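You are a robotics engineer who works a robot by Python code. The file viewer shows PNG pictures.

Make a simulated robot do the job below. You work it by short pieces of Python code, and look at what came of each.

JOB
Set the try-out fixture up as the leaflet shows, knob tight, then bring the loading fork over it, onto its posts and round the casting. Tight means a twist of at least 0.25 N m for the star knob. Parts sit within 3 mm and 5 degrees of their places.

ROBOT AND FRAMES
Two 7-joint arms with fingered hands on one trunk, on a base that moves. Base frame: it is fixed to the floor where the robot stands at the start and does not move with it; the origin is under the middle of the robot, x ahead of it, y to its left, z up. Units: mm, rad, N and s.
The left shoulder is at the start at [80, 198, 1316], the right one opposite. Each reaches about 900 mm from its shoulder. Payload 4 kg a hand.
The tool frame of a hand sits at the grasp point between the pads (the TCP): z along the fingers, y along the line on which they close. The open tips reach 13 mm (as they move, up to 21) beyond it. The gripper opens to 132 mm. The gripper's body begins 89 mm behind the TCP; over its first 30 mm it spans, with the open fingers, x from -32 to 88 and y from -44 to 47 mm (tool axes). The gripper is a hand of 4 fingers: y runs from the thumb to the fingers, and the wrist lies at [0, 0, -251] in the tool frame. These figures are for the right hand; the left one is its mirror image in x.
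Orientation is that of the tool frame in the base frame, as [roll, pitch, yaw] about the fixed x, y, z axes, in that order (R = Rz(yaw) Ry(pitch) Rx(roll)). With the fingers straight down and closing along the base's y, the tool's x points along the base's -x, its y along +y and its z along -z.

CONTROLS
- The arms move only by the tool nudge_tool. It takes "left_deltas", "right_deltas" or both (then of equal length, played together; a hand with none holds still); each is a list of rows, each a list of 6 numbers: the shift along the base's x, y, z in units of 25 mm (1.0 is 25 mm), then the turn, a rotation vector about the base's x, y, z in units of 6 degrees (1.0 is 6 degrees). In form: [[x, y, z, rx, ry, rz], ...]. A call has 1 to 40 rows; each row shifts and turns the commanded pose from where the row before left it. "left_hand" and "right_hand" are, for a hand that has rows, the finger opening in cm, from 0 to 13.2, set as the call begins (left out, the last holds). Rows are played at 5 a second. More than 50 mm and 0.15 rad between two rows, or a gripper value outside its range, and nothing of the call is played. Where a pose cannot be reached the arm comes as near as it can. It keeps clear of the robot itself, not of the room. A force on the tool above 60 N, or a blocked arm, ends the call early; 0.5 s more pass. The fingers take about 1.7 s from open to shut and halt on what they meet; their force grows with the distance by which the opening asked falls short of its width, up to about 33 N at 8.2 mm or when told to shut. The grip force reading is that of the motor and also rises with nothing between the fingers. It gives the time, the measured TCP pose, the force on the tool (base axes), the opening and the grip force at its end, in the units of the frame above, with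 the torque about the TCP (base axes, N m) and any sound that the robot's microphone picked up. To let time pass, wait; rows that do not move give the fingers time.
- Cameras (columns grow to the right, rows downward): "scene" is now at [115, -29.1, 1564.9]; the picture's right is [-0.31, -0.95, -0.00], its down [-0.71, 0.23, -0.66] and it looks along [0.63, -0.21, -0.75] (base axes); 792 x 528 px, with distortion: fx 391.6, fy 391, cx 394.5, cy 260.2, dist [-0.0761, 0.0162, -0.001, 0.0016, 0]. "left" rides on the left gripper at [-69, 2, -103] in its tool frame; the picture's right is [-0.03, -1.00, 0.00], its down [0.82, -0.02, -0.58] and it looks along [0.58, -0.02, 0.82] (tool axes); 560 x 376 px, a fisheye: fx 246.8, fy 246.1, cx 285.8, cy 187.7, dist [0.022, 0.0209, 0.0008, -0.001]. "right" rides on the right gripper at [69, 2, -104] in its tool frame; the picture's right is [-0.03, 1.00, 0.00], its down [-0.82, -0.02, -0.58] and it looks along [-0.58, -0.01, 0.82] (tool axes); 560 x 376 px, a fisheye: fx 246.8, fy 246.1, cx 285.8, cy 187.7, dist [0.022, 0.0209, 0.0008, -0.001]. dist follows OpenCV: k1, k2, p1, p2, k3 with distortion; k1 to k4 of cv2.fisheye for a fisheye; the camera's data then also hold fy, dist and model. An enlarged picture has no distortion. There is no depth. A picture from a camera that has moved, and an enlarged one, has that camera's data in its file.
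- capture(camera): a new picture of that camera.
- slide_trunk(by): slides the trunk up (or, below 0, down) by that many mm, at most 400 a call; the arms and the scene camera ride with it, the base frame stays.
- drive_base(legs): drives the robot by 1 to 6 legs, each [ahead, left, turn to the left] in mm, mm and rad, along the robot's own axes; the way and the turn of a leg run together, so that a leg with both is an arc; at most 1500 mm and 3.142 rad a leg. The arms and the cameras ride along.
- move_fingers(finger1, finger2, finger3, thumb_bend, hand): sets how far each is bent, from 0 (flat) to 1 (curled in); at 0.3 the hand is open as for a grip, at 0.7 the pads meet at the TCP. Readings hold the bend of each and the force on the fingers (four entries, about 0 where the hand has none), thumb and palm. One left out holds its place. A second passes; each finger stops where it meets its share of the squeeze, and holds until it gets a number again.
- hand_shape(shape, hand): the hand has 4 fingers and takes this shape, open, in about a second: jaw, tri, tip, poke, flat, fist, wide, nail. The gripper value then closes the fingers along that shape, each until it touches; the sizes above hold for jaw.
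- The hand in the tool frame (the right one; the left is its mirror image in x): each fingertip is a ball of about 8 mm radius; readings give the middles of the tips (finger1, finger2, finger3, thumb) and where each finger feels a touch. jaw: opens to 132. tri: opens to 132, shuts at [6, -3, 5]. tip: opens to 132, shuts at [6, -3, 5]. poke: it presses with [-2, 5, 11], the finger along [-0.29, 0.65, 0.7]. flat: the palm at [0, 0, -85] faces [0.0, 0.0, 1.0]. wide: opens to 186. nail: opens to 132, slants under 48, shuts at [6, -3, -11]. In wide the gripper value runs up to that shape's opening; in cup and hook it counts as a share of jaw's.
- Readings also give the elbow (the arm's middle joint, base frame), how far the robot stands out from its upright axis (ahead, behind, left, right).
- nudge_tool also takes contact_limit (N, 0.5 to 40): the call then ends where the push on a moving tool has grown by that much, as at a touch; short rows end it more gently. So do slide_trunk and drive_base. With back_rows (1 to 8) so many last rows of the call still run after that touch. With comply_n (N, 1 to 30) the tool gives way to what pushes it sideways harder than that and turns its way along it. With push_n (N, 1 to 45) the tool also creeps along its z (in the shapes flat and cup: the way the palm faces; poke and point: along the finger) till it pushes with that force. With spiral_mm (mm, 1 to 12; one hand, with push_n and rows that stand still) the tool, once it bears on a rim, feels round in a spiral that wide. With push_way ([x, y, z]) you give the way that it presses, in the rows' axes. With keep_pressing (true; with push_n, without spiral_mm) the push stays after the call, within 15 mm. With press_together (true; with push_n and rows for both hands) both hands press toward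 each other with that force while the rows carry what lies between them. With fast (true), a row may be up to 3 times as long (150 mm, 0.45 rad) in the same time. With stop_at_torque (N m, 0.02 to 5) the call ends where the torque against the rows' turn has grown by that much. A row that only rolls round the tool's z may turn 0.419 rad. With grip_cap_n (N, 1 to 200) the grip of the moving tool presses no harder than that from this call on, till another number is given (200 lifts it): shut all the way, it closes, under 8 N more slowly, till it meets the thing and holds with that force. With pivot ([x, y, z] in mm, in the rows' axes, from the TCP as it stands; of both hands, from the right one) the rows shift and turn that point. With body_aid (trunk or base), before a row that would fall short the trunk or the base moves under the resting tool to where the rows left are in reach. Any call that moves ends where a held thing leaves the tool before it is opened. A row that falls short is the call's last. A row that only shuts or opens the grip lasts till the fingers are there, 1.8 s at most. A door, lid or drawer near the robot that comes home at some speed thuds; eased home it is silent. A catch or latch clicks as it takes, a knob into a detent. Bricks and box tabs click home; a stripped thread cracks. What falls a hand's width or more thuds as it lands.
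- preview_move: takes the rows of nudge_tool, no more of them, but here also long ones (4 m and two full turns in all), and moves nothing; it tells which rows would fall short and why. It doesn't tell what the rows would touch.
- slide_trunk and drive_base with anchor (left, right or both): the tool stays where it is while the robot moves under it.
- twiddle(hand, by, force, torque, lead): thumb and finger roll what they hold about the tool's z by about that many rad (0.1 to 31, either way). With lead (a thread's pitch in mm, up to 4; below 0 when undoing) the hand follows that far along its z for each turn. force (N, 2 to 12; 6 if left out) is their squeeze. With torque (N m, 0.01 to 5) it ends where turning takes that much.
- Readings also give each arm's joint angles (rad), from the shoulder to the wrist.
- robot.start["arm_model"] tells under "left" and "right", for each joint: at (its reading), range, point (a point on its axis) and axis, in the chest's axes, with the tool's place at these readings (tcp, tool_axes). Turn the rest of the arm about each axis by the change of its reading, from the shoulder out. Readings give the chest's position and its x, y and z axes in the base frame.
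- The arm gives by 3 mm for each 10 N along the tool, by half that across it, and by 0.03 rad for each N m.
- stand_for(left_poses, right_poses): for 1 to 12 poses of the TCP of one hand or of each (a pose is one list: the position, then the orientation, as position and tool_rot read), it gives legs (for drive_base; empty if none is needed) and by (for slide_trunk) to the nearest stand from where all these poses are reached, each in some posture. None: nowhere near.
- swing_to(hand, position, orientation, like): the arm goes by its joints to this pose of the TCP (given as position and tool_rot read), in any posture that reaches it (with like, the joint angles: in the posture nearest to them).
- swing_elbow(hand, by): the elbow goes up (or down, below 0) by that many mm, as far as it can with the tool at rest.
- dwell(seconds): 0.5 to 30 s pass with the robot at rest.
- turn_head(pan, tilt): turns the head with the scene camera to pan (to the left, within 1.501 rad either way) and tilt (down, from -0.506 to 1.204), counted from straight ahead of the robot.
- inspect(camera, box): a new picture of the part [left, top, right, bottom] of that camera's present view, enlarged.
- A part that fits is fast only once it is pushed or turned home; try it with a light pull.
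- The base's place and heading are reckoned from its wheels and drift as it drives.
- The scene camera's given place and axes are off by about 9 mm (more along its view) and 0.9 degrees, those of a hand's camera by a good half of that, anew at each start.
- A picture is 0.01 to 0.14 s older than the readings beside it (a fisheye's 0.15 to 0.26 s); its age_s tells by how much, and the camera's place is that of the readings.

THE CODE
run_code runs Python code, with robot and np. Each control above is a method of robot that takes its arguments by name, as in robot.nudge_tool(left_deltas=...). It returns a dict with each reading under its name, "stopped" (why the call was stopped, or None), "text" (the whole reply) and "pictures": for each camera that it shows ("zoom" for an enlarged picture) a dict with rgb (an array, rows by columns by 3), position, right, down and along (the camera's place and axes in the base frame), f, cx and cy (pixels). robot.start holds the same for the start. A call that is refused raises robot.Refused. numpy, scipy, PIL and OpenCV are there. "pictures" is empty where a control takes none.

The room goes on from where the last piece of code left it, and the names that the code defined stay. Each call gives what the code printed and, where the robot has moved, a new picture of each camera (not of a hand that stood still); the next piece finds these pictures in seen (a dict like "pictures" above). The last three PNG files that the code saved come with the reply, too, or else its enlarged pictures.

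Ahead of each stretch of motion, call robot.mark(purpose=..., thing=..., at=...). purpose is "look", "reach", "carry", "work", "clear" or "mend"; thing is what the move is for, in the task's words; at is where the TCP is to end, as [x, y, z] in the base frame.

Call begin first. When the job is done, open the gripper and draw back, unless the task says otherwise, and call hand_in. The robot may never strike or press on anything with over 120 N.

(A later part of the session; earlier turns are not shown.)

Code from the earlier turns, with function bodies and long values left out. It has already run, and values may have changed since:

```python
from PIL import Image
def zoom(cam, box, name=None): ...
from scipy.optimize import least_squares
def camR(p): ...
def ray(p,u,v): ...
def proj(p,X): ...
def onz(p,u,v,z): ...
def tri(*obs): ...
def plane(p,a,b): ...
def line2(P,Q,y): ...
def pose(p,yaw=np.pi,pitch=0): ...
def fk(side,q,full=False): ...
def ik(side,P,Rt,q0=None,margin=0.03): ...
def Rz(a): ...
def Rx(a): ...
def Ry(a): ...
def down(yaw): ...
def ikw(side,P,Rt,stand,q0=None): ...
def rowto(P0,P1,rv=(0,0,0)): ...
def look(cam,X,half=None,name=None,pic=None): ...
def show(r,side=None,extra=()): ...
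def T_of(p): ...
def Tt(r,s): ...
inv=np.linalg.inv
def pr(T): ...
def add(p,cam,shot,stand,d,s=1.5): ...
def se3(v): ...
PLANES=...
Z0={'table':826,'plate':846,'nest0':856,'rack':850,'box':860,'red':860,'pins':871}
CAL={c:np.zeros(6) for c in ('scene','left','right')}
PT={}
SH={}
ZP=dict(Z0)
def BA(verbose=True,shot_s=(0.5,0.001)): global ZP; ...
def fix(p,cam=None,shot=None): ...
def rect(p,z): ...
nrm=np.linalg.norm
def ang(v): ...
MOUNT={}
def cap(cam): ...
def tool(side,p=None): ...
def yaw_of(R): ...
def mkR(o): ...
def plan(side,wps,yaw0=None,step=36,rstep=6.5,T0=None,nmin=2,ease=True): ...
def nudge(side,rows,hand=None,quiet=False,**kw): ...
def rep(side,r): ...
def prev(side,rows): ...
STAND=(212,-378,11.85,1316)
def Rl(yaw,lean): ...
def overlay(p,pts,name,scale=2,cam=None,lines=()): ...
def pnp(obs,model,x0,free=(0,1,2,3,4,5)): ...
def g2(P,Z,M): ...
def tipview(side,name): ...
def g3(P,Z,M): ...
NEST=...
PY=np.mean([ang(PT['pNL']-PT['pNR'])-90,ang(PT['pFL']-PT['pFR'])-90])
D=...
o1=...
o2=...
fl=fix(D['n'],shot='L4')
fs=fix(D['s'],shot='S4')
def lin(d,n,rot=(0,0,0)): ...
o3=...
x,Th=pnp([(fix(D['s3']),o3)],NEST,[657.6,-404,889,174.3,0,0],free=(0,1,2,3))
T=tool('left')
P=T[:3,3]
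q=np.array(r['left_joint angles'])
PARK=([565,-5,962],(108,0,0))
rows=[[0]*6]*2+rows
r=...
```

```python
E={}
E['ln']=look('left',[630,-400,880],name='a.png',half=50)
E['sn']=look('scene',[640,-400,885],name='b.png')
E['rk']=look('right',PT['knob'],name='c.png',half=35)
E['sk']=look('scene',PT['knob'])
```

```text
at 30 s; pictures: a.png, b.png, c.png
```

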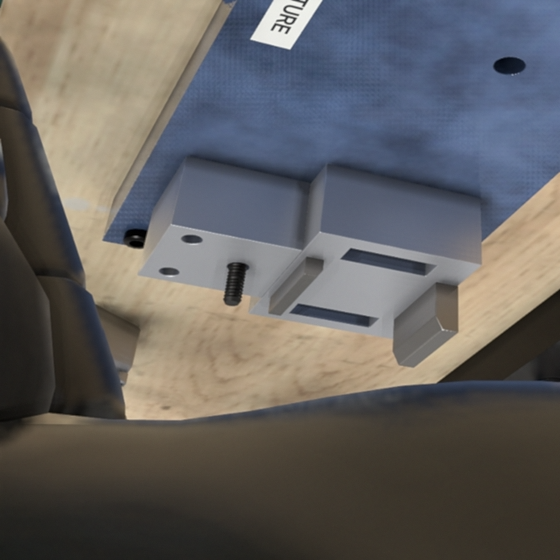

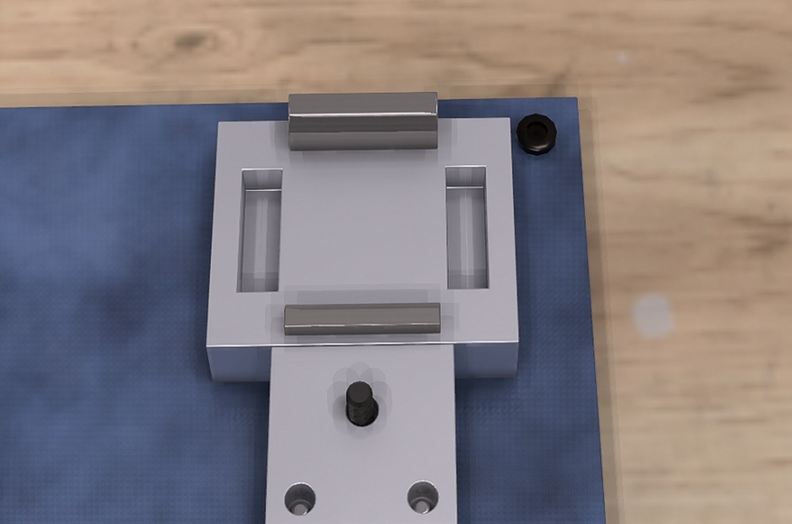

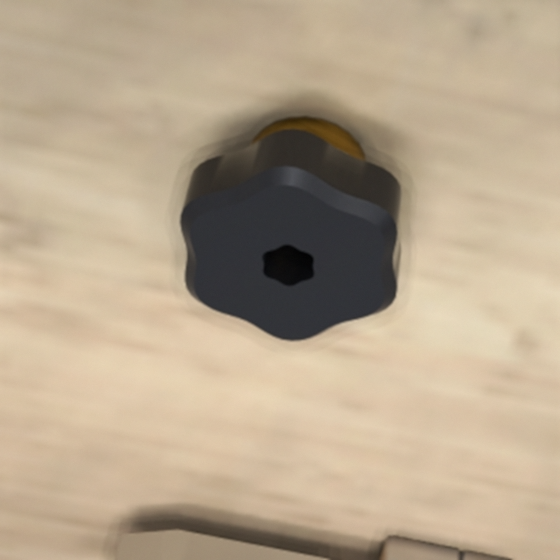

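```python
add(E['sn'],'scene','S5',1,{'qa':(510,118),'qg':(218,122),'qb':(519,342),'qf':(207,346),'qhL':(423,497),'qhR':(300,499),'qsR3':(242,169),'qsR4':(282,169),'qsR1':(278,292),'qsR2':(237,293),'qsL3':(446,166),'qsL4':(485,166),'qsL2':(447,289),'qsL1':(489,288),'stud':(360,391),'pFR':(577,97)},1.2)
add(E['sn'],'scene','S5',1,{'tspot1':(654,316),'tspot2':(622,57)},2.5)
add(E['ln'],'left','L5',1,{'qf':(321,232),'qg':(481,264),'qhR':(191,239),'qhL':(169,271),'stud':(233,303),'pNR':(103,240),'phole2':(509,65),'plTR':(290,50),'plBR':(250,39),'qsR2':(351,248),'qsR3':(433,264),'qsR1':(341,260),'qsR4':(425,276),'qsL2':(299,305),'qsL3':(377,319),'qsL1':(290,313),'qsL4':(369,327)},1.2)
add(E['rk'],'right','R5',1,{'knob':(289,265)},2)
PLANES['nest2']=lambda n:n[0]=='q'; Z0['nest2']=889
SS=(1.2,0.0015)
sd=BA(shot_s=SS)
for s in SH: print(s,SH[s][:3],np.degrees(SH[s][3:]))
print(PT['knob'],sd['knob'],PT['stud'])
fk_=fix(E['rk'],shot='R5'); kz=PT['knob'][2]
for nm,uv in {'c':(289,265),'lobeN':(290,185),'lobeF':(293,340),'lobe1':(194,225),'lobe2':(383,220),'lobe3':(192,297),'lobe4':(392,300),'v1':(196,260),'v2':(385,258)}.items():
    X=onz(fk_,*uv,kz)-PT['knob']; print(nm,X,round(nrm(X),1),round(ang(X),1))
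print('boss',onz(fk_,305,117,ZP['table'])-PT['knob'])
for z in (854,856,858): print('head bottom',z,onz(fk_,294,131,z)-PT['knob'])
Image.fromarray(E['sk']['rgb']).save('a.png')
```

```text
scene [ 5.56 -9.63 -0.26] [-0.03  0.83  0.34] sd [1.72 1.98 1.3 ] [0.14 0.11 0.09]
left [-1.26  0.28 -1.5 ] [-0.15  0.11 -0.04] sd [0.54 0.54 0.65] [0.13 0.11 0.09]
right [-2.28  1.56 10.1 ] [ 0.15 -0.29  0.19] sd [0.67 0.55 0.62] [0.15 0.18 0.12]
stand 0 [ 1.1  -3.42  0.02] [-0.01  0.    0.22]
{'table': np.float64(842.5), 'plate': np.float64(861.6), 'nest0': np.float64(869.4), 'rack': np.float64(865.8), 'box': np.float64(870.3), 'red': np.float64(867.3), 'pins': np.float64(881.3), 'nest1': np.float64(869.4), 'nest2': np.float64(889.4)} sd [0.93 0.85 1.1  1.07 1.21 1.24 0.9  1.07 0.92] rms mm 0.38 cost 62.86097192102539
outliers [('S0', 'kNR', np.float64(2.3)), ('L5', 'qsR3', np.float64(1.6))]
L1 [ 1.29 -0.88 -0.47] [ 0.01 -0.01  0.05]
R0 [-0.45  0.46  0.08] [-0.01 -0.01  0.01]
R1 [-2.76 -0.95  0.82] [ 0.04 -0.05  0.01]
S0 [-0.29  0.43 -0.31] [-0.04  0.   -0.01]
S1 [ 0.3  -0.25 -0.05] [ 0.   -0.02 -0.02]
L2 [-0.04  0.24  0.99] [ 0.01  0.05 -0.02]
S2 [ 0.18 -0.2  -0.18] [0.   0.02 0.04]
L3 [ 0.15 -0.01 -0.36] [ 0.02  0.01 -0.01]
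L4 [-2.4   2.18  0.68] [-0.04 -0.   -0.14]
S4 [ 0.23 -0.27  0.18] [ 0.02 -0.   -0.01]
L5 [-0.97 -0.9  -1.24] [-0.02 -0.06  0.09]
R5 [0.58 0.54 0.01] [-0.01  0.01 -0.  ]
S5 [-0.13 -0.11  0.36] [0.   0.01 0.01]
[ 839.89 -815.83  866.83] [1.44 1.1  1.36] [ 600.23 -398.86  903.29]
c [-0.06 -0.04  0.  ] 0.1 -146.1
lobeN [-16.44  -1.37   0.  ] 16.5 -175.2
lobeF [16.18  2.07  0.  ] 16.3 7.3
lobe1 [ -5.77 -15.17   0.  ] 16.2 -110.8
lobe2 [-11.96  13.31   0.  ] 17.9 131.9
lobe3 [  9.53 -14.54   0.  ] 17.4 -56.8
lobe4 [ 4.54 16.72  0.  ] 17.3 74.8
v1 [  1.47 -14.41   0.  ] 14.5 -84.2
v2 [-4.2  14.55  0.  ] 15.1 106.1
boss [-10.11  -1.41 -24.38]
head bottom 854 [-16.4   -2.36 -12.83]
head bottom 856 [-18.05  -2.26 -10.83]
head bottom 858 [-19.71  -2.16  -8.83]
at 30 s; pictures: a.png
```

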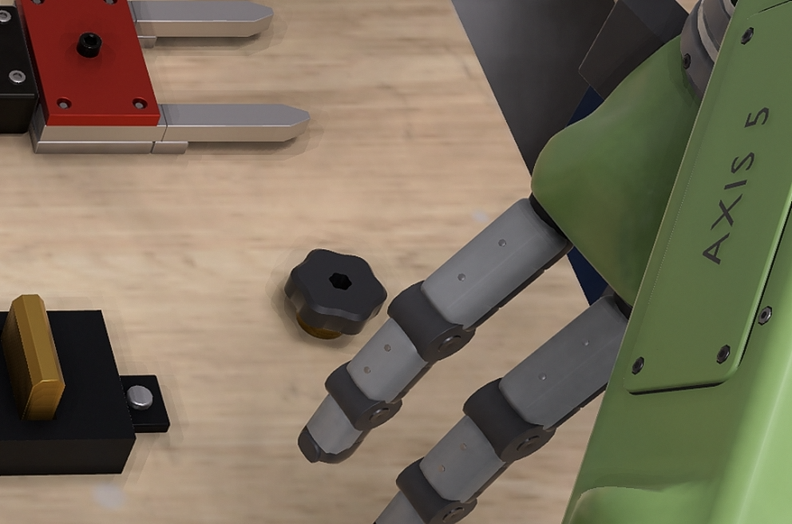

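```python
K=PT['knob'].copy(); ky=8
tgt=K-down(ky)@[6,-3,0]; tgt[2]=900
robot.mark(purpose='reach',thing='star knob',at=[float(tgt[0]),float(tgt[1]),866])
rows=plan('right',[([800,-812,945],ky+1),(tgt,ky)],yaw0=0)
if prev('right',rows):
    r=robot.hand_shape(shape='tip',hand='right'); print(r['right_fingertips'],r['right_grip_width'])
    r=nudge('right',rows,hand=5.5); print(r['right_fingertips'])
    E['rk2']=look('right',K,name='a.png',half=70)
```

```text
7 rows: every row is in reach
[[18.1, 73.9, 5.2], [-18.1, 73.9, 5.2], [-18.0, -74.1, 5.2], [17.8, -73.9, 4.3]] 131.9
t 32.3 stopped: None | tool [ 843.05 -810.04  900.16] yaw 8.12 zdir [-0.3   0.11] | read [843.7, -809.4, 900.5]
   F [0.4, 0.5, 0.7] M [0.06, 0.01, -0.01] w 51.2 g 0.1 ff [0.1, 0.0, 0.0, 0.1, 0.0, 0.1] q [0.67, 0.604, 0.532, 0.614, 2.374, 2.185, 0.197]
   > right joints allow a turn about the tool's z of: [2.793, -3.316]
[[18.2, 30.5, 4.9], [-18.0, 30.7, 4.3], [-17.9, -31.4, 4.2], [18.1, -35.8, 4.5]]
at 32 s; pictures: scene, right, a.png
```

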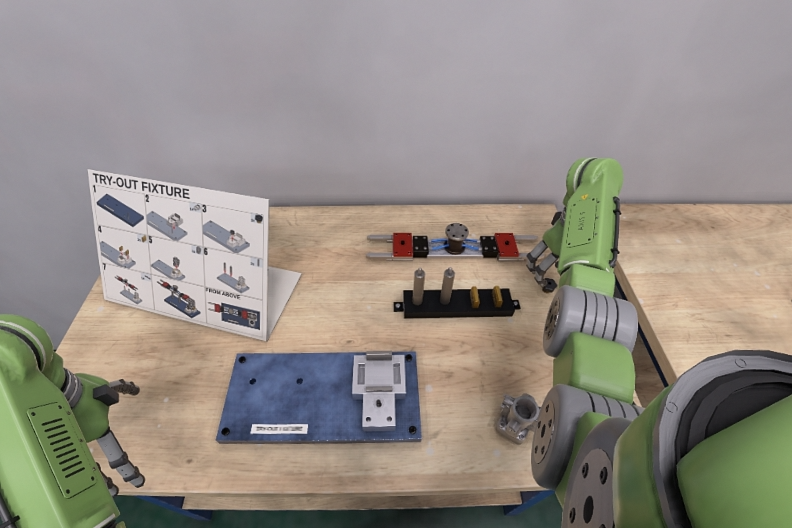

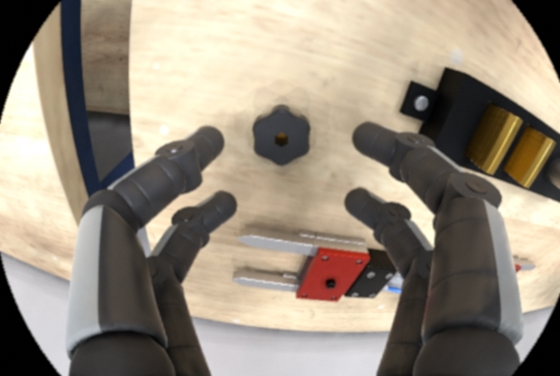

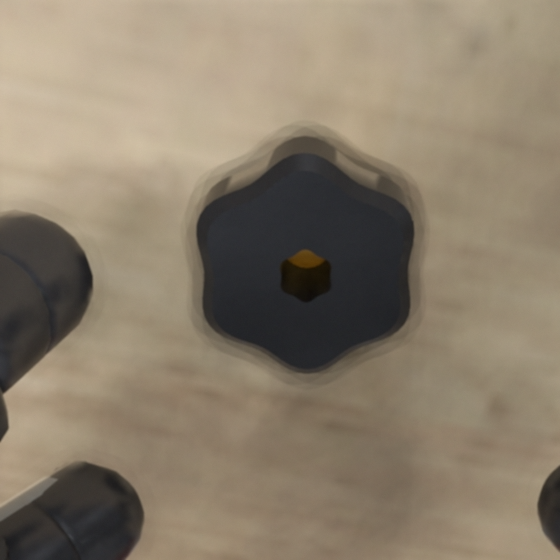

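```python
f2=fix(E['rk2']); Kc=onz(f2,306,275,866.8); print(Kc,K)
for uv in ((305,158),(308,372),(200,225),(412,228),(205,318),(408,318)): 
    X=onz(f2,*uv,866)-Kc; print(round(nrm(X),1),round(ang(X),1),end=' | ')
ky=7.5
r=robot.hand_shape(shape='jaw',hand='right')
rows=plan('right',[([Kc[0],Kc[1],885],ky),([Kc[0],Kc[1],866.5],ky)],step=12)
r=nudge('right',rows,hand=5.0); print(r['right_fingertips'])
E['rk3']=look('right',K,name='a.png',half=75)
```

```text
[ 839.28 -815.36  866.8 ] [ 839.89 -815.83  866.83]
17.8 -173.6 | 17.8 6.9 | 17.8 -109.5 | 17.7 120.7 | 18.1 -58.2 | 18.1 71.0 | t 34.7 stopped: None | tool [ 842.37 -815.84  866.73] yaw 7.67 zdir [0.01 0.13] | read [841.1, -816.7, 866.6]
   F [0.5, 0.3, 0.1] M [-0.02, 0.02, -0.01] w 55.6 g 0.0 ff [0.0, 0.0, 0.0, 0.0, 0.1, 0.1] q [0.681, 0.625, 0.433, 0.618, 2.447, 2.065, 0.265]
   > right joints allow a turn about the tool's z of: [2.793, -3.316]
[[19.1, 34.5, 4.2], [-18.1, 34.5, 4.7], [-18.2, -34.2, 4.9], [17.8, -37.4, 4.9]]
at 35 s; pictures: scene, right, a.png
```

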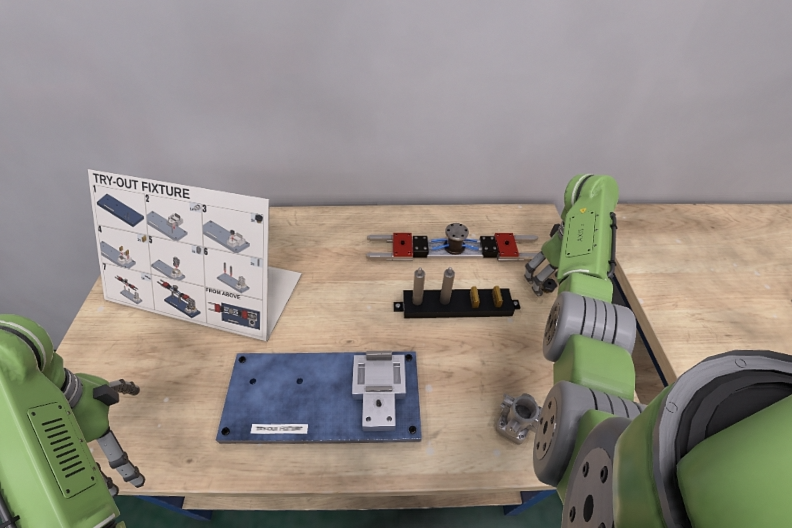

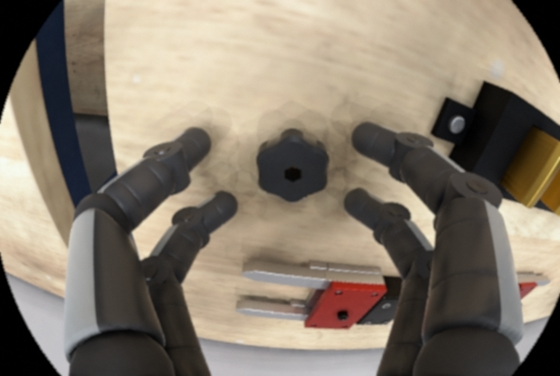

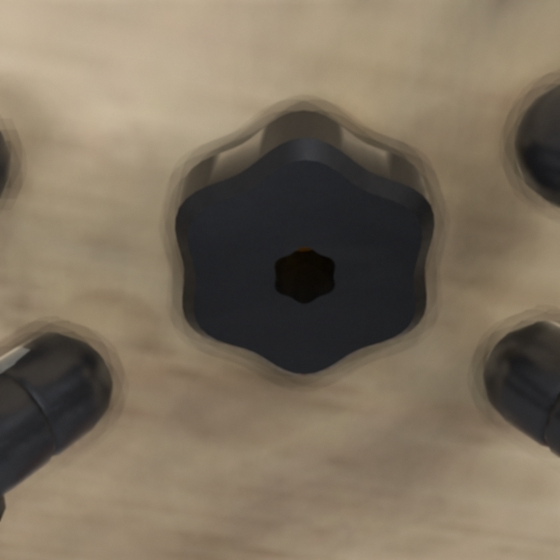

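```python
def intool(side,z,u,v,zt_):
    """point seen at (u,v) in picture z that lies at tool-z = zt_, in tool axes"""
    T=MOUNT[side]@se3(CAL[side]); d=T[:3,:3]@(camR(z).T@ray(z,u,v)[1]); return T[:3,3]+d*(zt_-T[2,3])/d[2]
kt=intool('right',E['rk3'],305,275,0); print(kt)
T=tool('right'); d=T[:3,:3]@[kt[0],kt[1],0]; print(d)
r=nudge('right',lin(d,2)+[[0]*6],hand=0,grip_cap_n=15)
r=nudge('right',[[0]*6]); print(r['right_fingertips'])
E['rk4']=look('right',K,name='a.png',half=75)
```

```text
[1.63 0.94 0.  ]
[-1.74  0.71  0.  ]
t 37.5 stopped: None | tool [ 837.99 -814.91  867.37] yaw 7.64 zdir [-0.03  0.11] | read [837.7, -814.9, 866.9]
   F [-0.6, 0.4, -0.5] M [0.01, -0.03, 0.04] w 17.0 g 10.7 ff [9.3, 7.8, 8.0, 0.1, 7.6, 0.1] q [0.682, 0.606, 0.452, 0.63, 2.436, 2.082, 0.255]
   > right_touch: [[15.1, 10.6, 5.5], [-15.1, 8.6, 3.7], [-13.1, -10.2, 4.6], [15.8, -12.0, 5.0]]
   > right joints allow a turn about the tool's z of: [2.793, -3.316]
t 37.8 stopped: None | tool [ 837.99 -815.04  867.47] yaw 7.66 zdir [-0.03  0.08] | read [837.7, -815.0, 867.0]
   F [1.2, 0.0, -0.5] M [0.0, 0.02, 0.0] w 17.0 g 10.6 ff [9.4, 7.8, 8.0, 0.1, 7.7, 0.0] q [0.682, 0.606, 0.452, 0.628, 2.436, 2.08, 0.255]
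   > left_mean force: [0.16, 0.31, -0.02]
   > right_mean force: [-0.35, 0.04, -0.49]
   > right_touch: [[14.8, 10.8, 5.3], [-14.7, 9.8, 3.6], [-13.7, -10.3, 3.7], [15.0, -12.6, 4.8]]
   > right joints allow a turn about the tool's z of: [2.793, -3.316]
[[18.5, 15.7, 5.1], [-18.0, 13.8, 4.4], [-17.0, -14.2, 4.0], [19.3, -15.9, 5.0]]
at 38 s; pictures: scene, right, a.png
```

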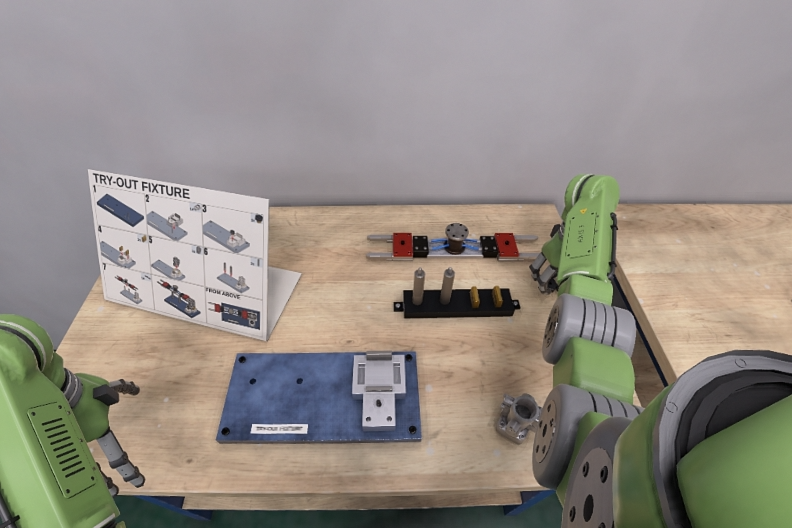

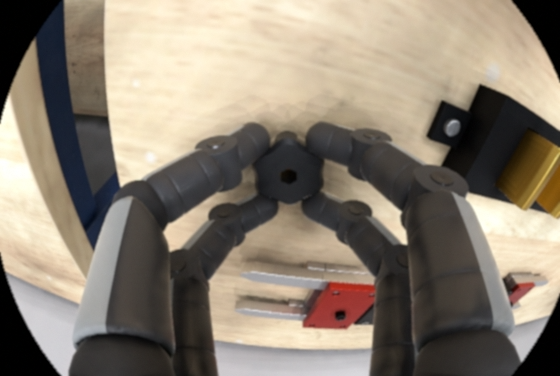

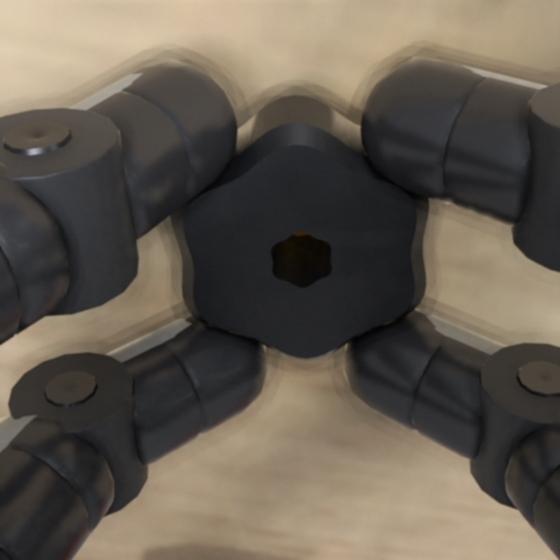

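```python
EST={'right':np.array([839.4,-815.1,867.1])}
def tool_est(side):
    T=tool(side)
    if side in EST: T[:3,3]=EST[side]
    return T
_nudge=nudge
def nudge(side,rows,hand=None,quiet=False,gain=0.3,**kw):
    r=_nudge(side,rows,hand,quiet,**kw); m=0.5*(tool(side)[:3,3]+np.array(r[side+'_position']))
    if side in EST:
        e=EST[side]+25*np.array(rows)[:,:3].sum(0); dd=m-e
        if np.any(np.array(rows)[:,:3]!=0) or nrm(dd)>3:
            if r['stopped'] or 'push_n' in kw or 'comply_n' in kw or nrm(dd)>5: e[:2]=e[:2]+(dd[:2] if nrm(dd[:2])>4 else gain*dd[:2]); e[2]=m[2]
            else: e=e+gain*dd
        EST[side]=e
    else: EST[side]=m
    if not quiet: print('   est',EST[side])
    return r
def go(side,wps,**kw): return plan(side,wps,T0=tool_est(side),**kw)
kt=intool('right',E['rk4'],302,260,0.5); print('knob in tool',kt)
stud=PT['stud'].copy(); P=EST['right']
sy=205
tg=stud-down(sy)@[kt[0],kt[1],0]; tg[2]=stud[2]+25+14
rows=go('right',[(P+[0,0,35],9),([760,-690,965],70),([640,-460,965],175),(tg,sy)],yaw0=0,rstep=8.3)
T=np.eye(4); T[:3,3]=tg; T[:3,:3]=down(sy)
t=robot.preview_move(right_deltas=rows+[[0,0,-1,0,0,0]]+[[0,0,0,0,0,-10]]*5+[[0,0,0,0,0,-4]])['text']; print(len(rows),t)
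```

```text
knob in tool [-0.03 -1.03  0.5 ]
27 every row is in reach
right fingertips at the last pose, as now bent (base frame): [[621.0, -392.0, 914.0], [602.0, -422.0, 915.0], [578.0, -409.0, 915.0], [595.0, -376.0, 914.0]]
at 38 s; pictures: scene
```

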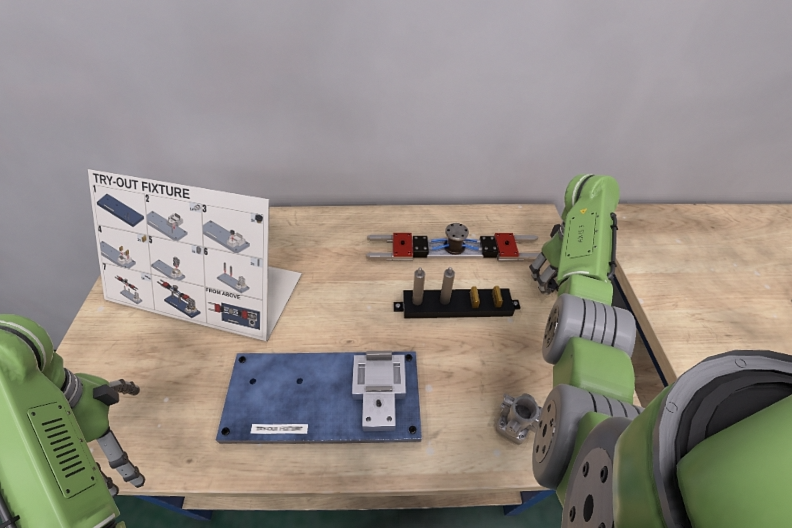

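```python
robot.mark(purpose='carry',thing='star knob',at=[float(stud[0]),float(stud[1]),925])
r=nudge('right',rows)
F={}
F['r']=zoom('right',[170,20,410,260],'a.png'); F['r']['cam']='right'
F['s']=look('scene',[615,-398,900],name='b.png')
F['l']=look('left',[610,-400,900],name='c.png',half=45)
```

```text
t 44.4 stopped: None | tool [ 599.63 -400.2   943.48] yaw -155.24 zdir [-0.1   0.27] | read [599.7, -401.2, 943.0]
   F [1.0, -0.1, -0.5] M [-0.01, 0.01, 0.03] w 17.6 g 10.3 ff [11.9, 9.6, 11.4, 0.0, 10.0, 0.0] q [-0.316, -0.848, 1.599, 1.257, 2.018, 2.676, -2.608]
   > right_touch: [[15.5, 10.8, 4.1], [-14.6, 9.3, 3.1], [-14.7, -10.5, 4.1], [15.4, -12.1, 4.4]]
   > right joints allow a turn about the tool's z of: [5.76, -0.349]
   est [ 600.39 -400.05  942.58]
at 44 s; pictures: scene, right, a.png, b.png, c.png
```

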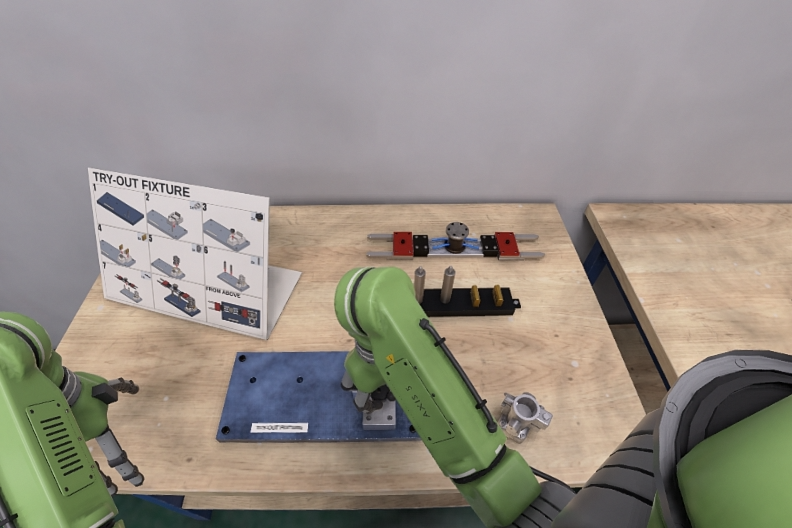

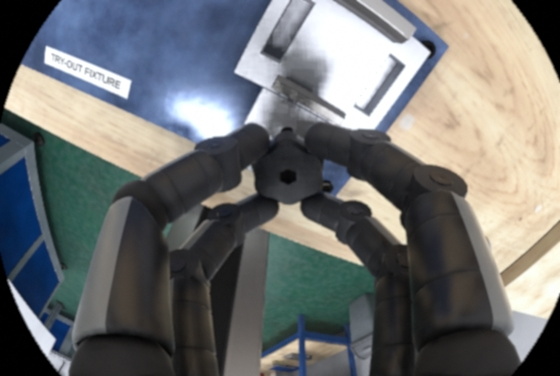

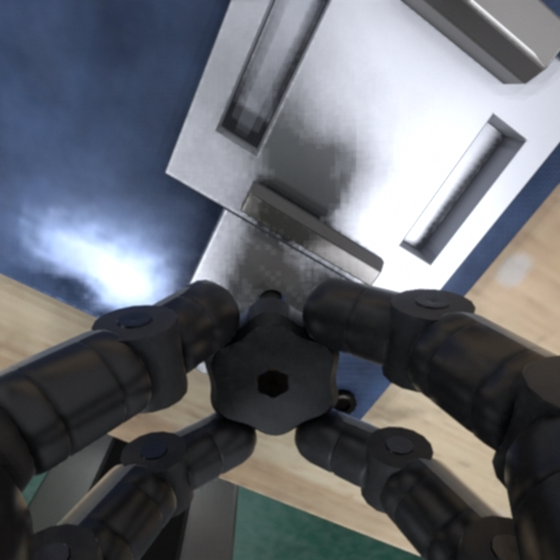

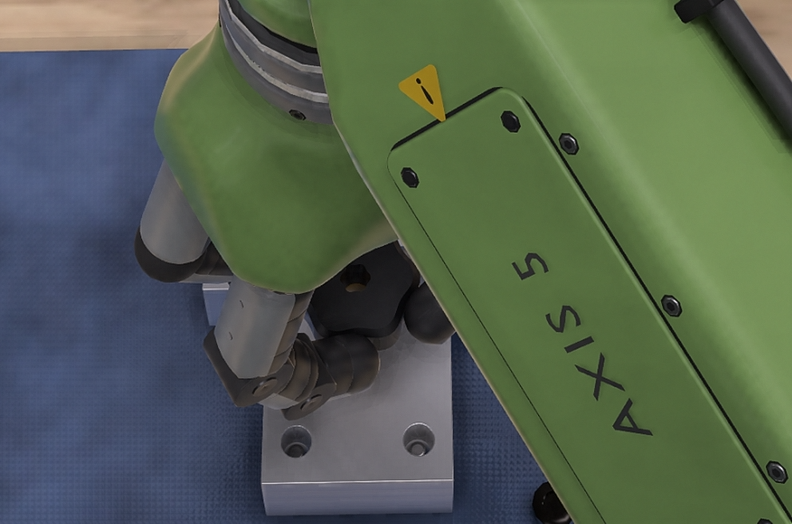

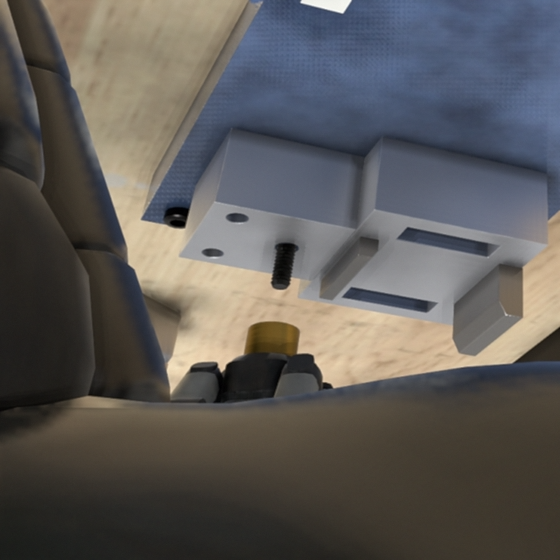

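```python
def reg(obs,ps=1.8,rs=0.002,verbose=True):
    """obs: list of (pic,{name:(u,v)}) of one shot -> function giving corrected pictures"""
    def cor(p,x):
        T=T_of(p)@se3(CAL[p['cam']])@se3(x); q=dict(p); q.update(position=T[:3,3],right=T[:3,0],down=T[:3,1],along=T[:3,2]); return q
    def f(x): return np.concatenate([(proj(cor(p,x),PT[k] if isinstance(k,str) else k)-uv)/1.3 for p,d in obs for k,uv in d.items()]+[x/np.r_[[ps]*3,[rs]*3]])
    s=least_squares(f,np.zeros(6),loss='soft_l1',f_scale=2)
    dw=T_of(obs[0][0])[:3,:3]@s.x[:3]
    if verbose: print('reg',obs[0][0]['cam'],'shift(world)',dw,'rot',np.degrees(s.x[3:]),'rms px %.1f'%(1.3*np.sqrt(np.mean(s.fun[:-6]**2))))
    return lambda p:cor(p,s.x)
def toolT(side,q): return T_of(q)@inv(se3(CAL[side]))@inv(MOUNT[side])
cr=reg([(F['r'],{'qf':(166,173),'qsR2':(216,130),'qsR1':(257,155),'qsL2':(400,245),'qsL1':(430,264),'qsL3':(494,114),'qsL4':(525,140)})])
cs_=reg([(F['s'],{'qhR':(296,441),'qhL':(418,439),'qf':(202,289)})])
cl=reg([(F['l'],{'stud':(280,286),'qhR':(237,218),'qhL':(212,253),'qf':(373,210),'qg':(547,243),'pNR':(141,219),'qsR2':(408,227),'qsR3':(500,245),'qsL1':(341,298),'qsL4':(429,313)})])
Tr=toolT('right',cr(F['r'])); print('tool',Tr[:3,3])
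Ktop,res=tri((cr(F['r']),273,383),(cs_(F['s']),356,275)); print('knob top',Ktop,res,'stud',stud,'in tool',(inv(Tr)@np.r_[Ktop,1])[:3])
o,d=ray(cl(F['l']),273,331); print('boss bottom from the side',o+d*(Ktop[1]-o[1])/d[1])
```

```text
reg right shift(world) [ 1.46 -0.37 -1.04] rot [0.02 0.02 0.01] rms px 0.7
reg scene shift(world) [-0.04 -0.06  0.17] rot [0.01 0.01 0.02] rms px 0.5
reg left shift(world) [-0.35  0.63 -1.79] rot [ 0.07 -0.    0.05] rms px 0.8
tool [ 601.13 -400.59  942.43]
knob top [ 601.23 -399.7   942.92] [0.5, 0.5] stud [ 600.23 -398.86  903.29] in tool [ 0.46 -0.77 -0.48]
boss bottom from the side [ 600.59 -399.7   917.91]
at 44 s; pictures: none, as the robot has not moved
```

```python
EST['right']=Tr[:3,3].copy()
r=nudge('right',lin([-0.7,0.8,-10],2)+lin([0,0,-12],6),contact_limit=3)
F['l2']=look('left',[610,-400,900],name='c.png',half=45)
```

```text
t 46.5 stopped: None | tool [ 598.9  -399.24  921.16] yaw -155.20 zdir [-0.13  0.16] | read [599.7, -401.9, 920.6]
   F [0.2, 0.1, -0.2] M [0.0, -0.01, 0.0] w 17.6 g 10.3 ff [12.3, 9.6, 11.7, 0.1, 10.3, 0.0] q [-0.321, -0.805, 1.492, 1.293, 2.068, 2.616, -2.552]
   > right_touch: [[15.1, 10.7, 4.7], [-14.6, 9.0, 3.8], [-14.6, -9.8, 4.0], [14.8, -11.9, 3.9]]
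   > right joints allow a turn about the tool's z of: [5.76, -0.524]
   est [ 600.09 -400.03  920.57]
at 47 s; pictures: scene, right, c.png
```

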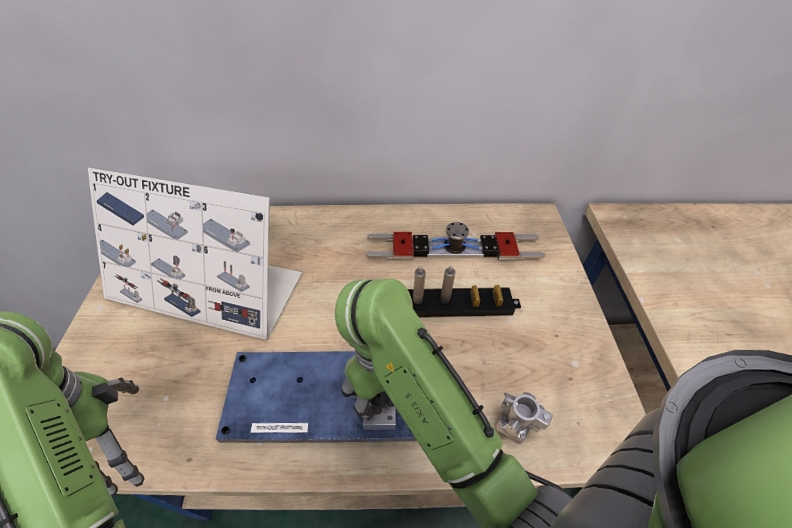

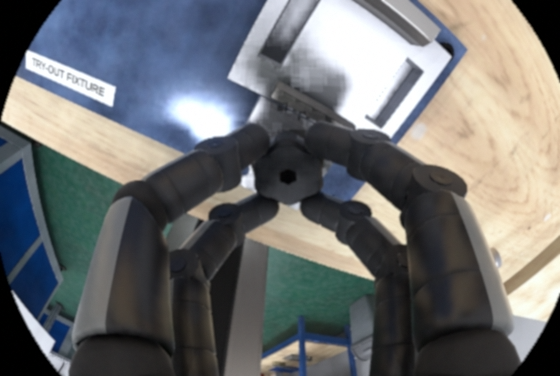

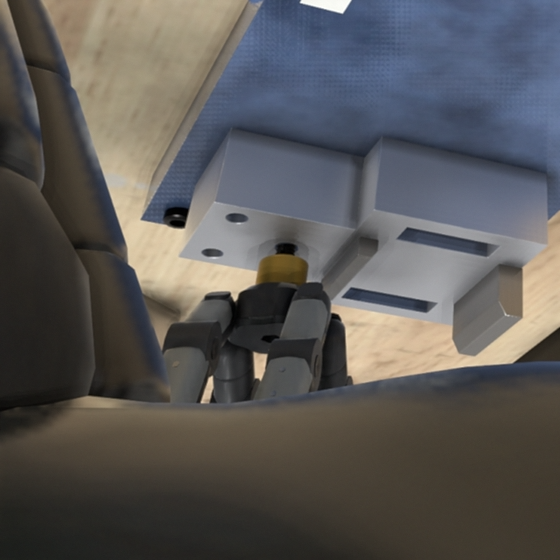

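```python
r=nudge('right',lin([0,0,-8],8),contact_limit=3)
F['l3']=look('left',[610,-400,900],name='c.png',half=45)
```

```text
t 47.8 stopped: stopped in row 4 (right hand): the force on the tool changed by as much as was asked; the commanded pose now lies on the row's line, as far along as the tool got | tool [ 598.68 -399.5   919.66] yaw -155.32 zdir [-0.21  0.16] | read [599.0, -399.5, 919.4]
   F [-0.4, -2.7, -2.5] M [0.0, -0.02, 0.01] w 17.8 g 11.8 ff [13.9, 12.2, 13.0, 0.1, 11.8, 0.1] q [-0.323, -0.801, 1.484, 1.299, 2.072, 2.611, -2.545]
   > right_touch: [[15.2, 11.0, 4.8], [-15.0, 9.6, 3.8], [-15.0, -9.9, 4.7], [15.0, -12.2, 4.5]]
   > right joints allow a turn about the tool's z of: [5.76, -0.524]
   > stopped in row 4 (right hand): the force on the tool changed by as much as was asked; the commanded pose now lies on the row's line, as far along as the tool got
   est [ 599.72 -399.87  919.53]
at 48 s; pictures: scene, c.png
```

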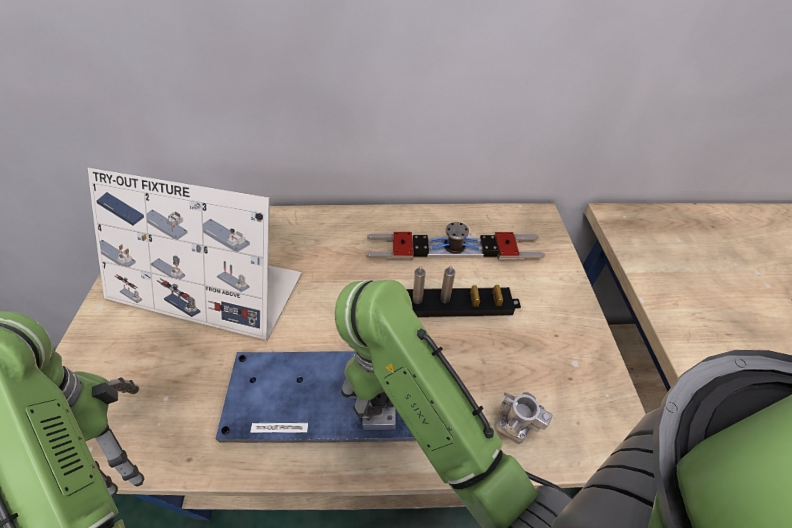

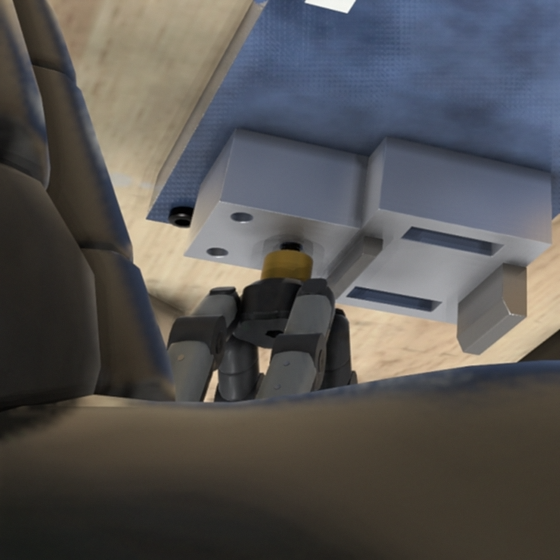

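```python
robot.mark(purpose='work',thing='star knob',at=[float(stud[0]),float(stud[1]),914])
T=tool('right'); pv=(T[:3,:3]@[0.2,-0.9,0]).tolist(); print(pv)
def turn(deg,per): 
    n=int(np.ceil(abs(deg)/per)); return [[0,0,0,0,0,deg/n/6]]*n
try:
    r=nudge('right',turn(-300,17),push_n=3,stop_at_torque=0.25,pivot=pv)
except robot.Refused as e: print('refused',e)
F['l4']=look('left',[610,-400,900],name='c.png',half=45)
```

```text
[-0.19400015631261894, 0.9013067062407417, 0.0031875752767798154]
t 51.9 stopped: None | tool [ 599.22 -398.8   918.18] yaw -95.45 zdir [-0.3  -0.11] | read [600.4, -400.3, 918.7]
   F [-1.6, -6.0, 3.2] M [-0.01, 0.01, 0.02] w 17.0 g 14.9 ff [17.7, 17.6, 18.7, 0.1, 15.2, 0.0] q [-0.323, -0.654, 1.271, 1.443, 1.827, 2.882, 2.452]
   > right_touch: [[15.5, 11.1, 4.4], [-15.1, 9.2, 4.6], [-14.5, -9.6, 4.3], [14.8, -11.6, 3.8]]
   > right joints allow a turn about the tool's z of: [0.524, -5.76]
   est [ 599.72 -399.87  919.53]
at 52 s; pictures: scene, right, c.png
```

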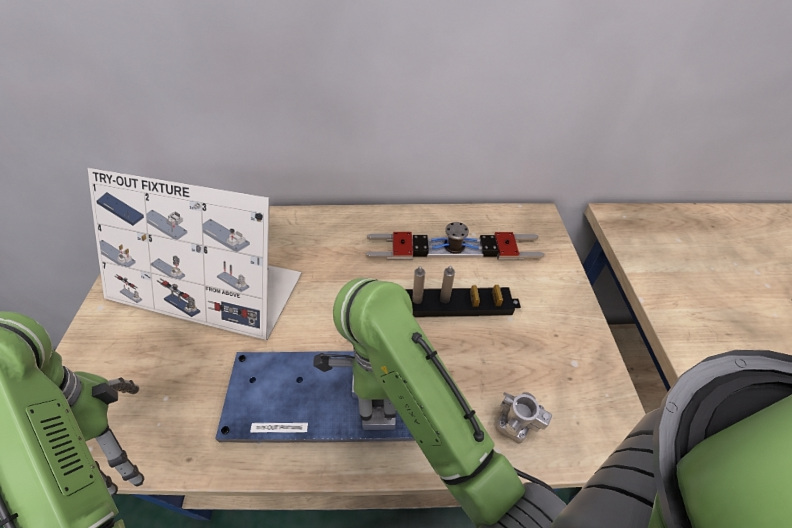

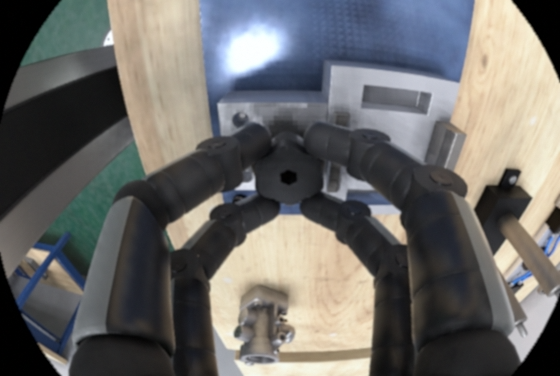

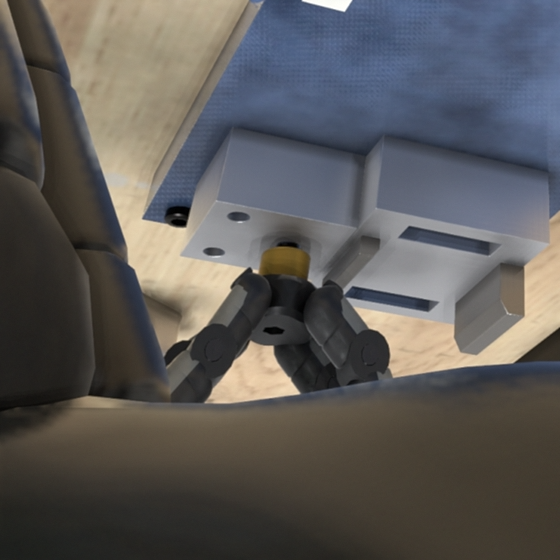

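```python
def gap(z,u,v,ref):
    c=reg([(z,ref)],verbose=False); o,d=ray(c(z),u,v)
    # near edge of the boss (radius 10) on the side of the camera
    h=(o-stud)[:2]; h/=nrm(h); t=((stud[:2]+10*h)-o[:2])@h/(d[:2]@h); return (o+t*d)[2]-ZP['nest2']
print('gap before',gap(F['l3'],289,250,{'qhR':(241,217),'qhL':(217,252),'qf':(378,209),'qg':(551,242),'pNR':(145,218)}),'after',gap(F['l4'],286,247,{'qhR':(239,216),'qhL':(214,251),'qf':(375,208),'qg':(548,241),'pNR':(143,218)}))
def stroke(deg=300,per=22,shift=(0,0,0),tq=0.25,cap_n=15):
    back=turn(300,23.5); 
    r=nudge('right',[[0]*6],hand=3.4,quiet=True)
    if any(shift): r=nudge('right',lin(shift,1,(0,0,6))+turn(294,23.5),quiet=True)
    else: r=nudge('right',back,quiet=True)
    print('back:',r['stopped'],r['right_contact_force'],r['right_joint angles'][6])
    r=nudge('right',[[0]*6],hand=0,grip_cap_n=cap_n)
    r=nudge('right',turn(-deg,per),push_n=2,stop_at_torque=tq)
    return r
r=stroke(shift=(-0.2,-0.3,0.3))
F['l5']=look('left',[610,-400,900],name='c.png',half=45)
```

```text
gap before 5.334886264251168 after 4.578285923131375
back: None [-0.3, 0.1, -0.2] -2.478
t 59.3 stopped: None | tool [ 598.4  -397.18  917.27] yaw -155.43 zdir [-0.29 -0.12] | read [598.7, -397.8, 917.8]
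   F [-0.4, 0.0, 0.0] M [-0.01, 0.0, 0.01] w 12.8 g 10.9 ff [9.5, 10.8, 9.6, 0.0, 11.1, 0.0] q [-0.326, -0.852, 1.578, 1.215, 2.135, 2.531, -2.473]
   > left_mean force: [0.01, -0.04, 0.02]
   > right_mean force: [-0.24, 0.27, 0.18]
   > right_touch: [[15.1, 10.9, 5.2], [-14.4, 11.2, 5.3], [-15.0, -9.5, 5.4], [14.6, -9.4, 5.3]]
   > right joints allow a turn about the tool's z of: [5.76, -0.524]
   est [ 599.26 -399.56  919.26]
t 62.6 stopped: None | tool [ 599.11 -398.03  916.01] yaw -95.47 zdir [-0.12 -0.41] | read [599.3, -397.6, 916.3]
   F [-1.9, -1.7, 3.1] M [-0.03, 0.01, 0.0] w 12.7 g 14.9 ff [14.4, 16.7, 17.7, 0.0, 16.1, 0.0] q [-0.33, -0.653, 1.267, 1.449, 1.822, 2.883, 2.454]
   > right_touch: [[15.5, 10.2, 3.8], [-14.8, 11.0, 4.1], [-15.1, -9.8, 5.4], [15.5, -9.6, 4.7]]
   > right joints allow a turn about the tool's z of: [0.524, -5.76]
   est [ 599.24 -399.03  916.15]
at 63 s; pictures: scene, right, c.png
```

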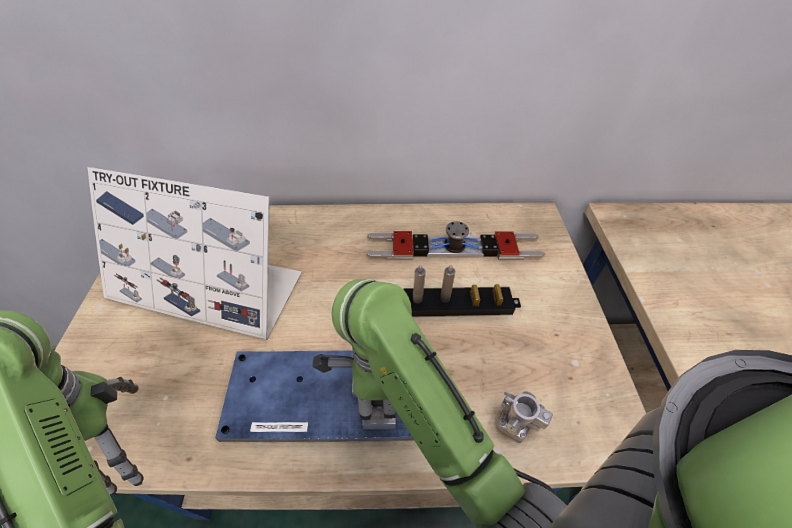

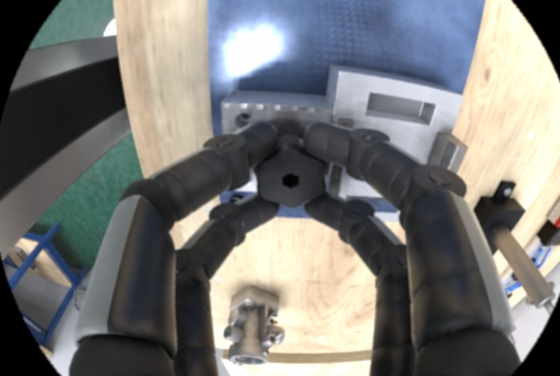

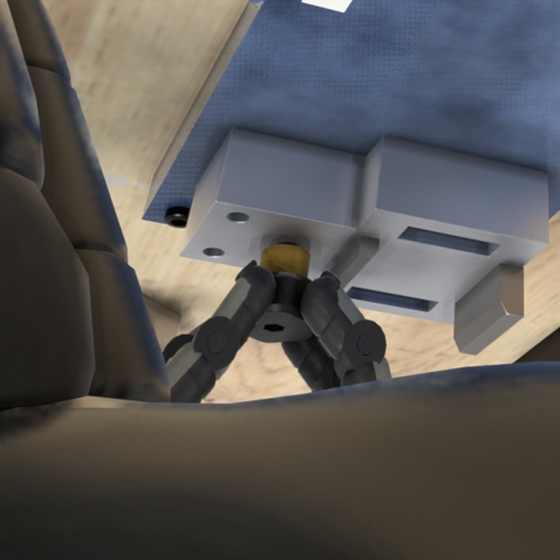

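```python
r=stroke(shift=(-0.2,-0.3,1.8))
if not r['stopped']: r=stroke(shift=(0,0,0.8))
F['l6']=look('left',[610,-400,900],name='c.png',half=45)
```

```text
back: None [-0.7, 0.1, 0.0] -2.525
t 68.7 stopped: None | tool [ 600.37 -396.89  917.23] yaw -155.21 zdir [-0.41 -0.15] | read [599.7, -399.5, 918.1]
   F [-0.8, 0.5, -0.9] M [0.0, 0.0, 0.0] w 13.5 g 9.9 ff [5.8, 7.8, 6.0, 0.0, 7.4, 0.1] q [-0.326, -0.815, 1.522, 1.253, 2.096, 2.578, -2.519]
   > left_mean force: [0.07, -0.31, 0.12]
   > right_mean force: [-0.03, -0.08, 0.16]
   > right_touch: [[13.8, 11.3, 4.6], [-15.3, 11.8, 5.5], [-14.1, -11.1, 5.4], [14.5, -9.3, 5.5]]
   > right joints allow a turn about the tool's z of: [5.76, -0.524]
   est [ 599.23 -399.15  918.28]
t 71.9 stopped: None | tool [ 598.38 -396.7   915.03] yaw -95.41 zdir [-0.24 -0.16] | read [597.9, -398.8, 916.1]
   F [-2.9, -2.1, 2.2] M [-0.05, 0.0, 0.04] w 14.2 g 15.0 ff [12.7, 15.9, 15.0, 0.0, 14.9, 0.0] q [-0.326, -0.649, 1.257, 1.456, 1.827, 2.883, 2.452]
   > right_touch: [[14.7, 11.4, 4.5], [-15.1, 11.2, 4.8], [-14.9, -9.3, 3.7], [15.5, -8.5, 4.2]]
   > right joints allow a turn about the tool's z of: [0.524, -5.76]
   est [ 598.9  -398.73  915.57]
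back: None [0.3, 0.4, 0.8] -2.499
t 77.9 stopped: None | tool [ 598.62 -398.24  915.47] yaw -155.31 zdir [-0.53  0.04] | read [599.2, -398.4, 915.0]
   F [1.0, -1.3, 0.3] M [-0.01, -0.02, 0.0] w 15.8 g 10.2 ff [5.4, 4.1, 3.9, 0.1, 4.6, 0.0] q [-0.323, -0.819, 1.513, 1.255, 2.122, 2.552, -2.496]
   > left_mean force: [0.06, 0.11, -0.08]
   > right_mean force: [0.27, 0.07, 0.29]
   > right_touch: [[13.7, 12.6, 5.1], [-13.4, 10.7, 5.3], [-14.1, -10.8, 5.1], [14.1, -10.9, 5.0]]
   > right joints allow a turn about the tool's z of: [5.76, -0.524]
   est [ 598.78 -398.45  915.98]
t 81.2 stopped: None | tool [ 599.4  -398.33  915.04] yaw -95.39 zdir [-0.41 -0.23] | read [600.4, -398.9, 913.0]
   F [0.6, -1.6, 2.0] M [0.07, 0.01, 0.03] w 13.4 g 14.9 ff [17.0, 15.6, 15.3, 0.1, 15.7, 0.0] q [-0.326, -0.634, 1.223, 1.47, 1.827, 2.882, 2.452]
   > right_touch: [[14.3, 9.6, 5.9], [-14.1, 10.1, 3.8], [-14.9, -9.5, 4.2], [14.8, -9.9, 4.9]]
   > right joints allow a turn about the tool's z of: [0.524, -5.76]
   est [ 598.78 -398.45  915.98]
at 81 s; pictures: scene, c.png
```

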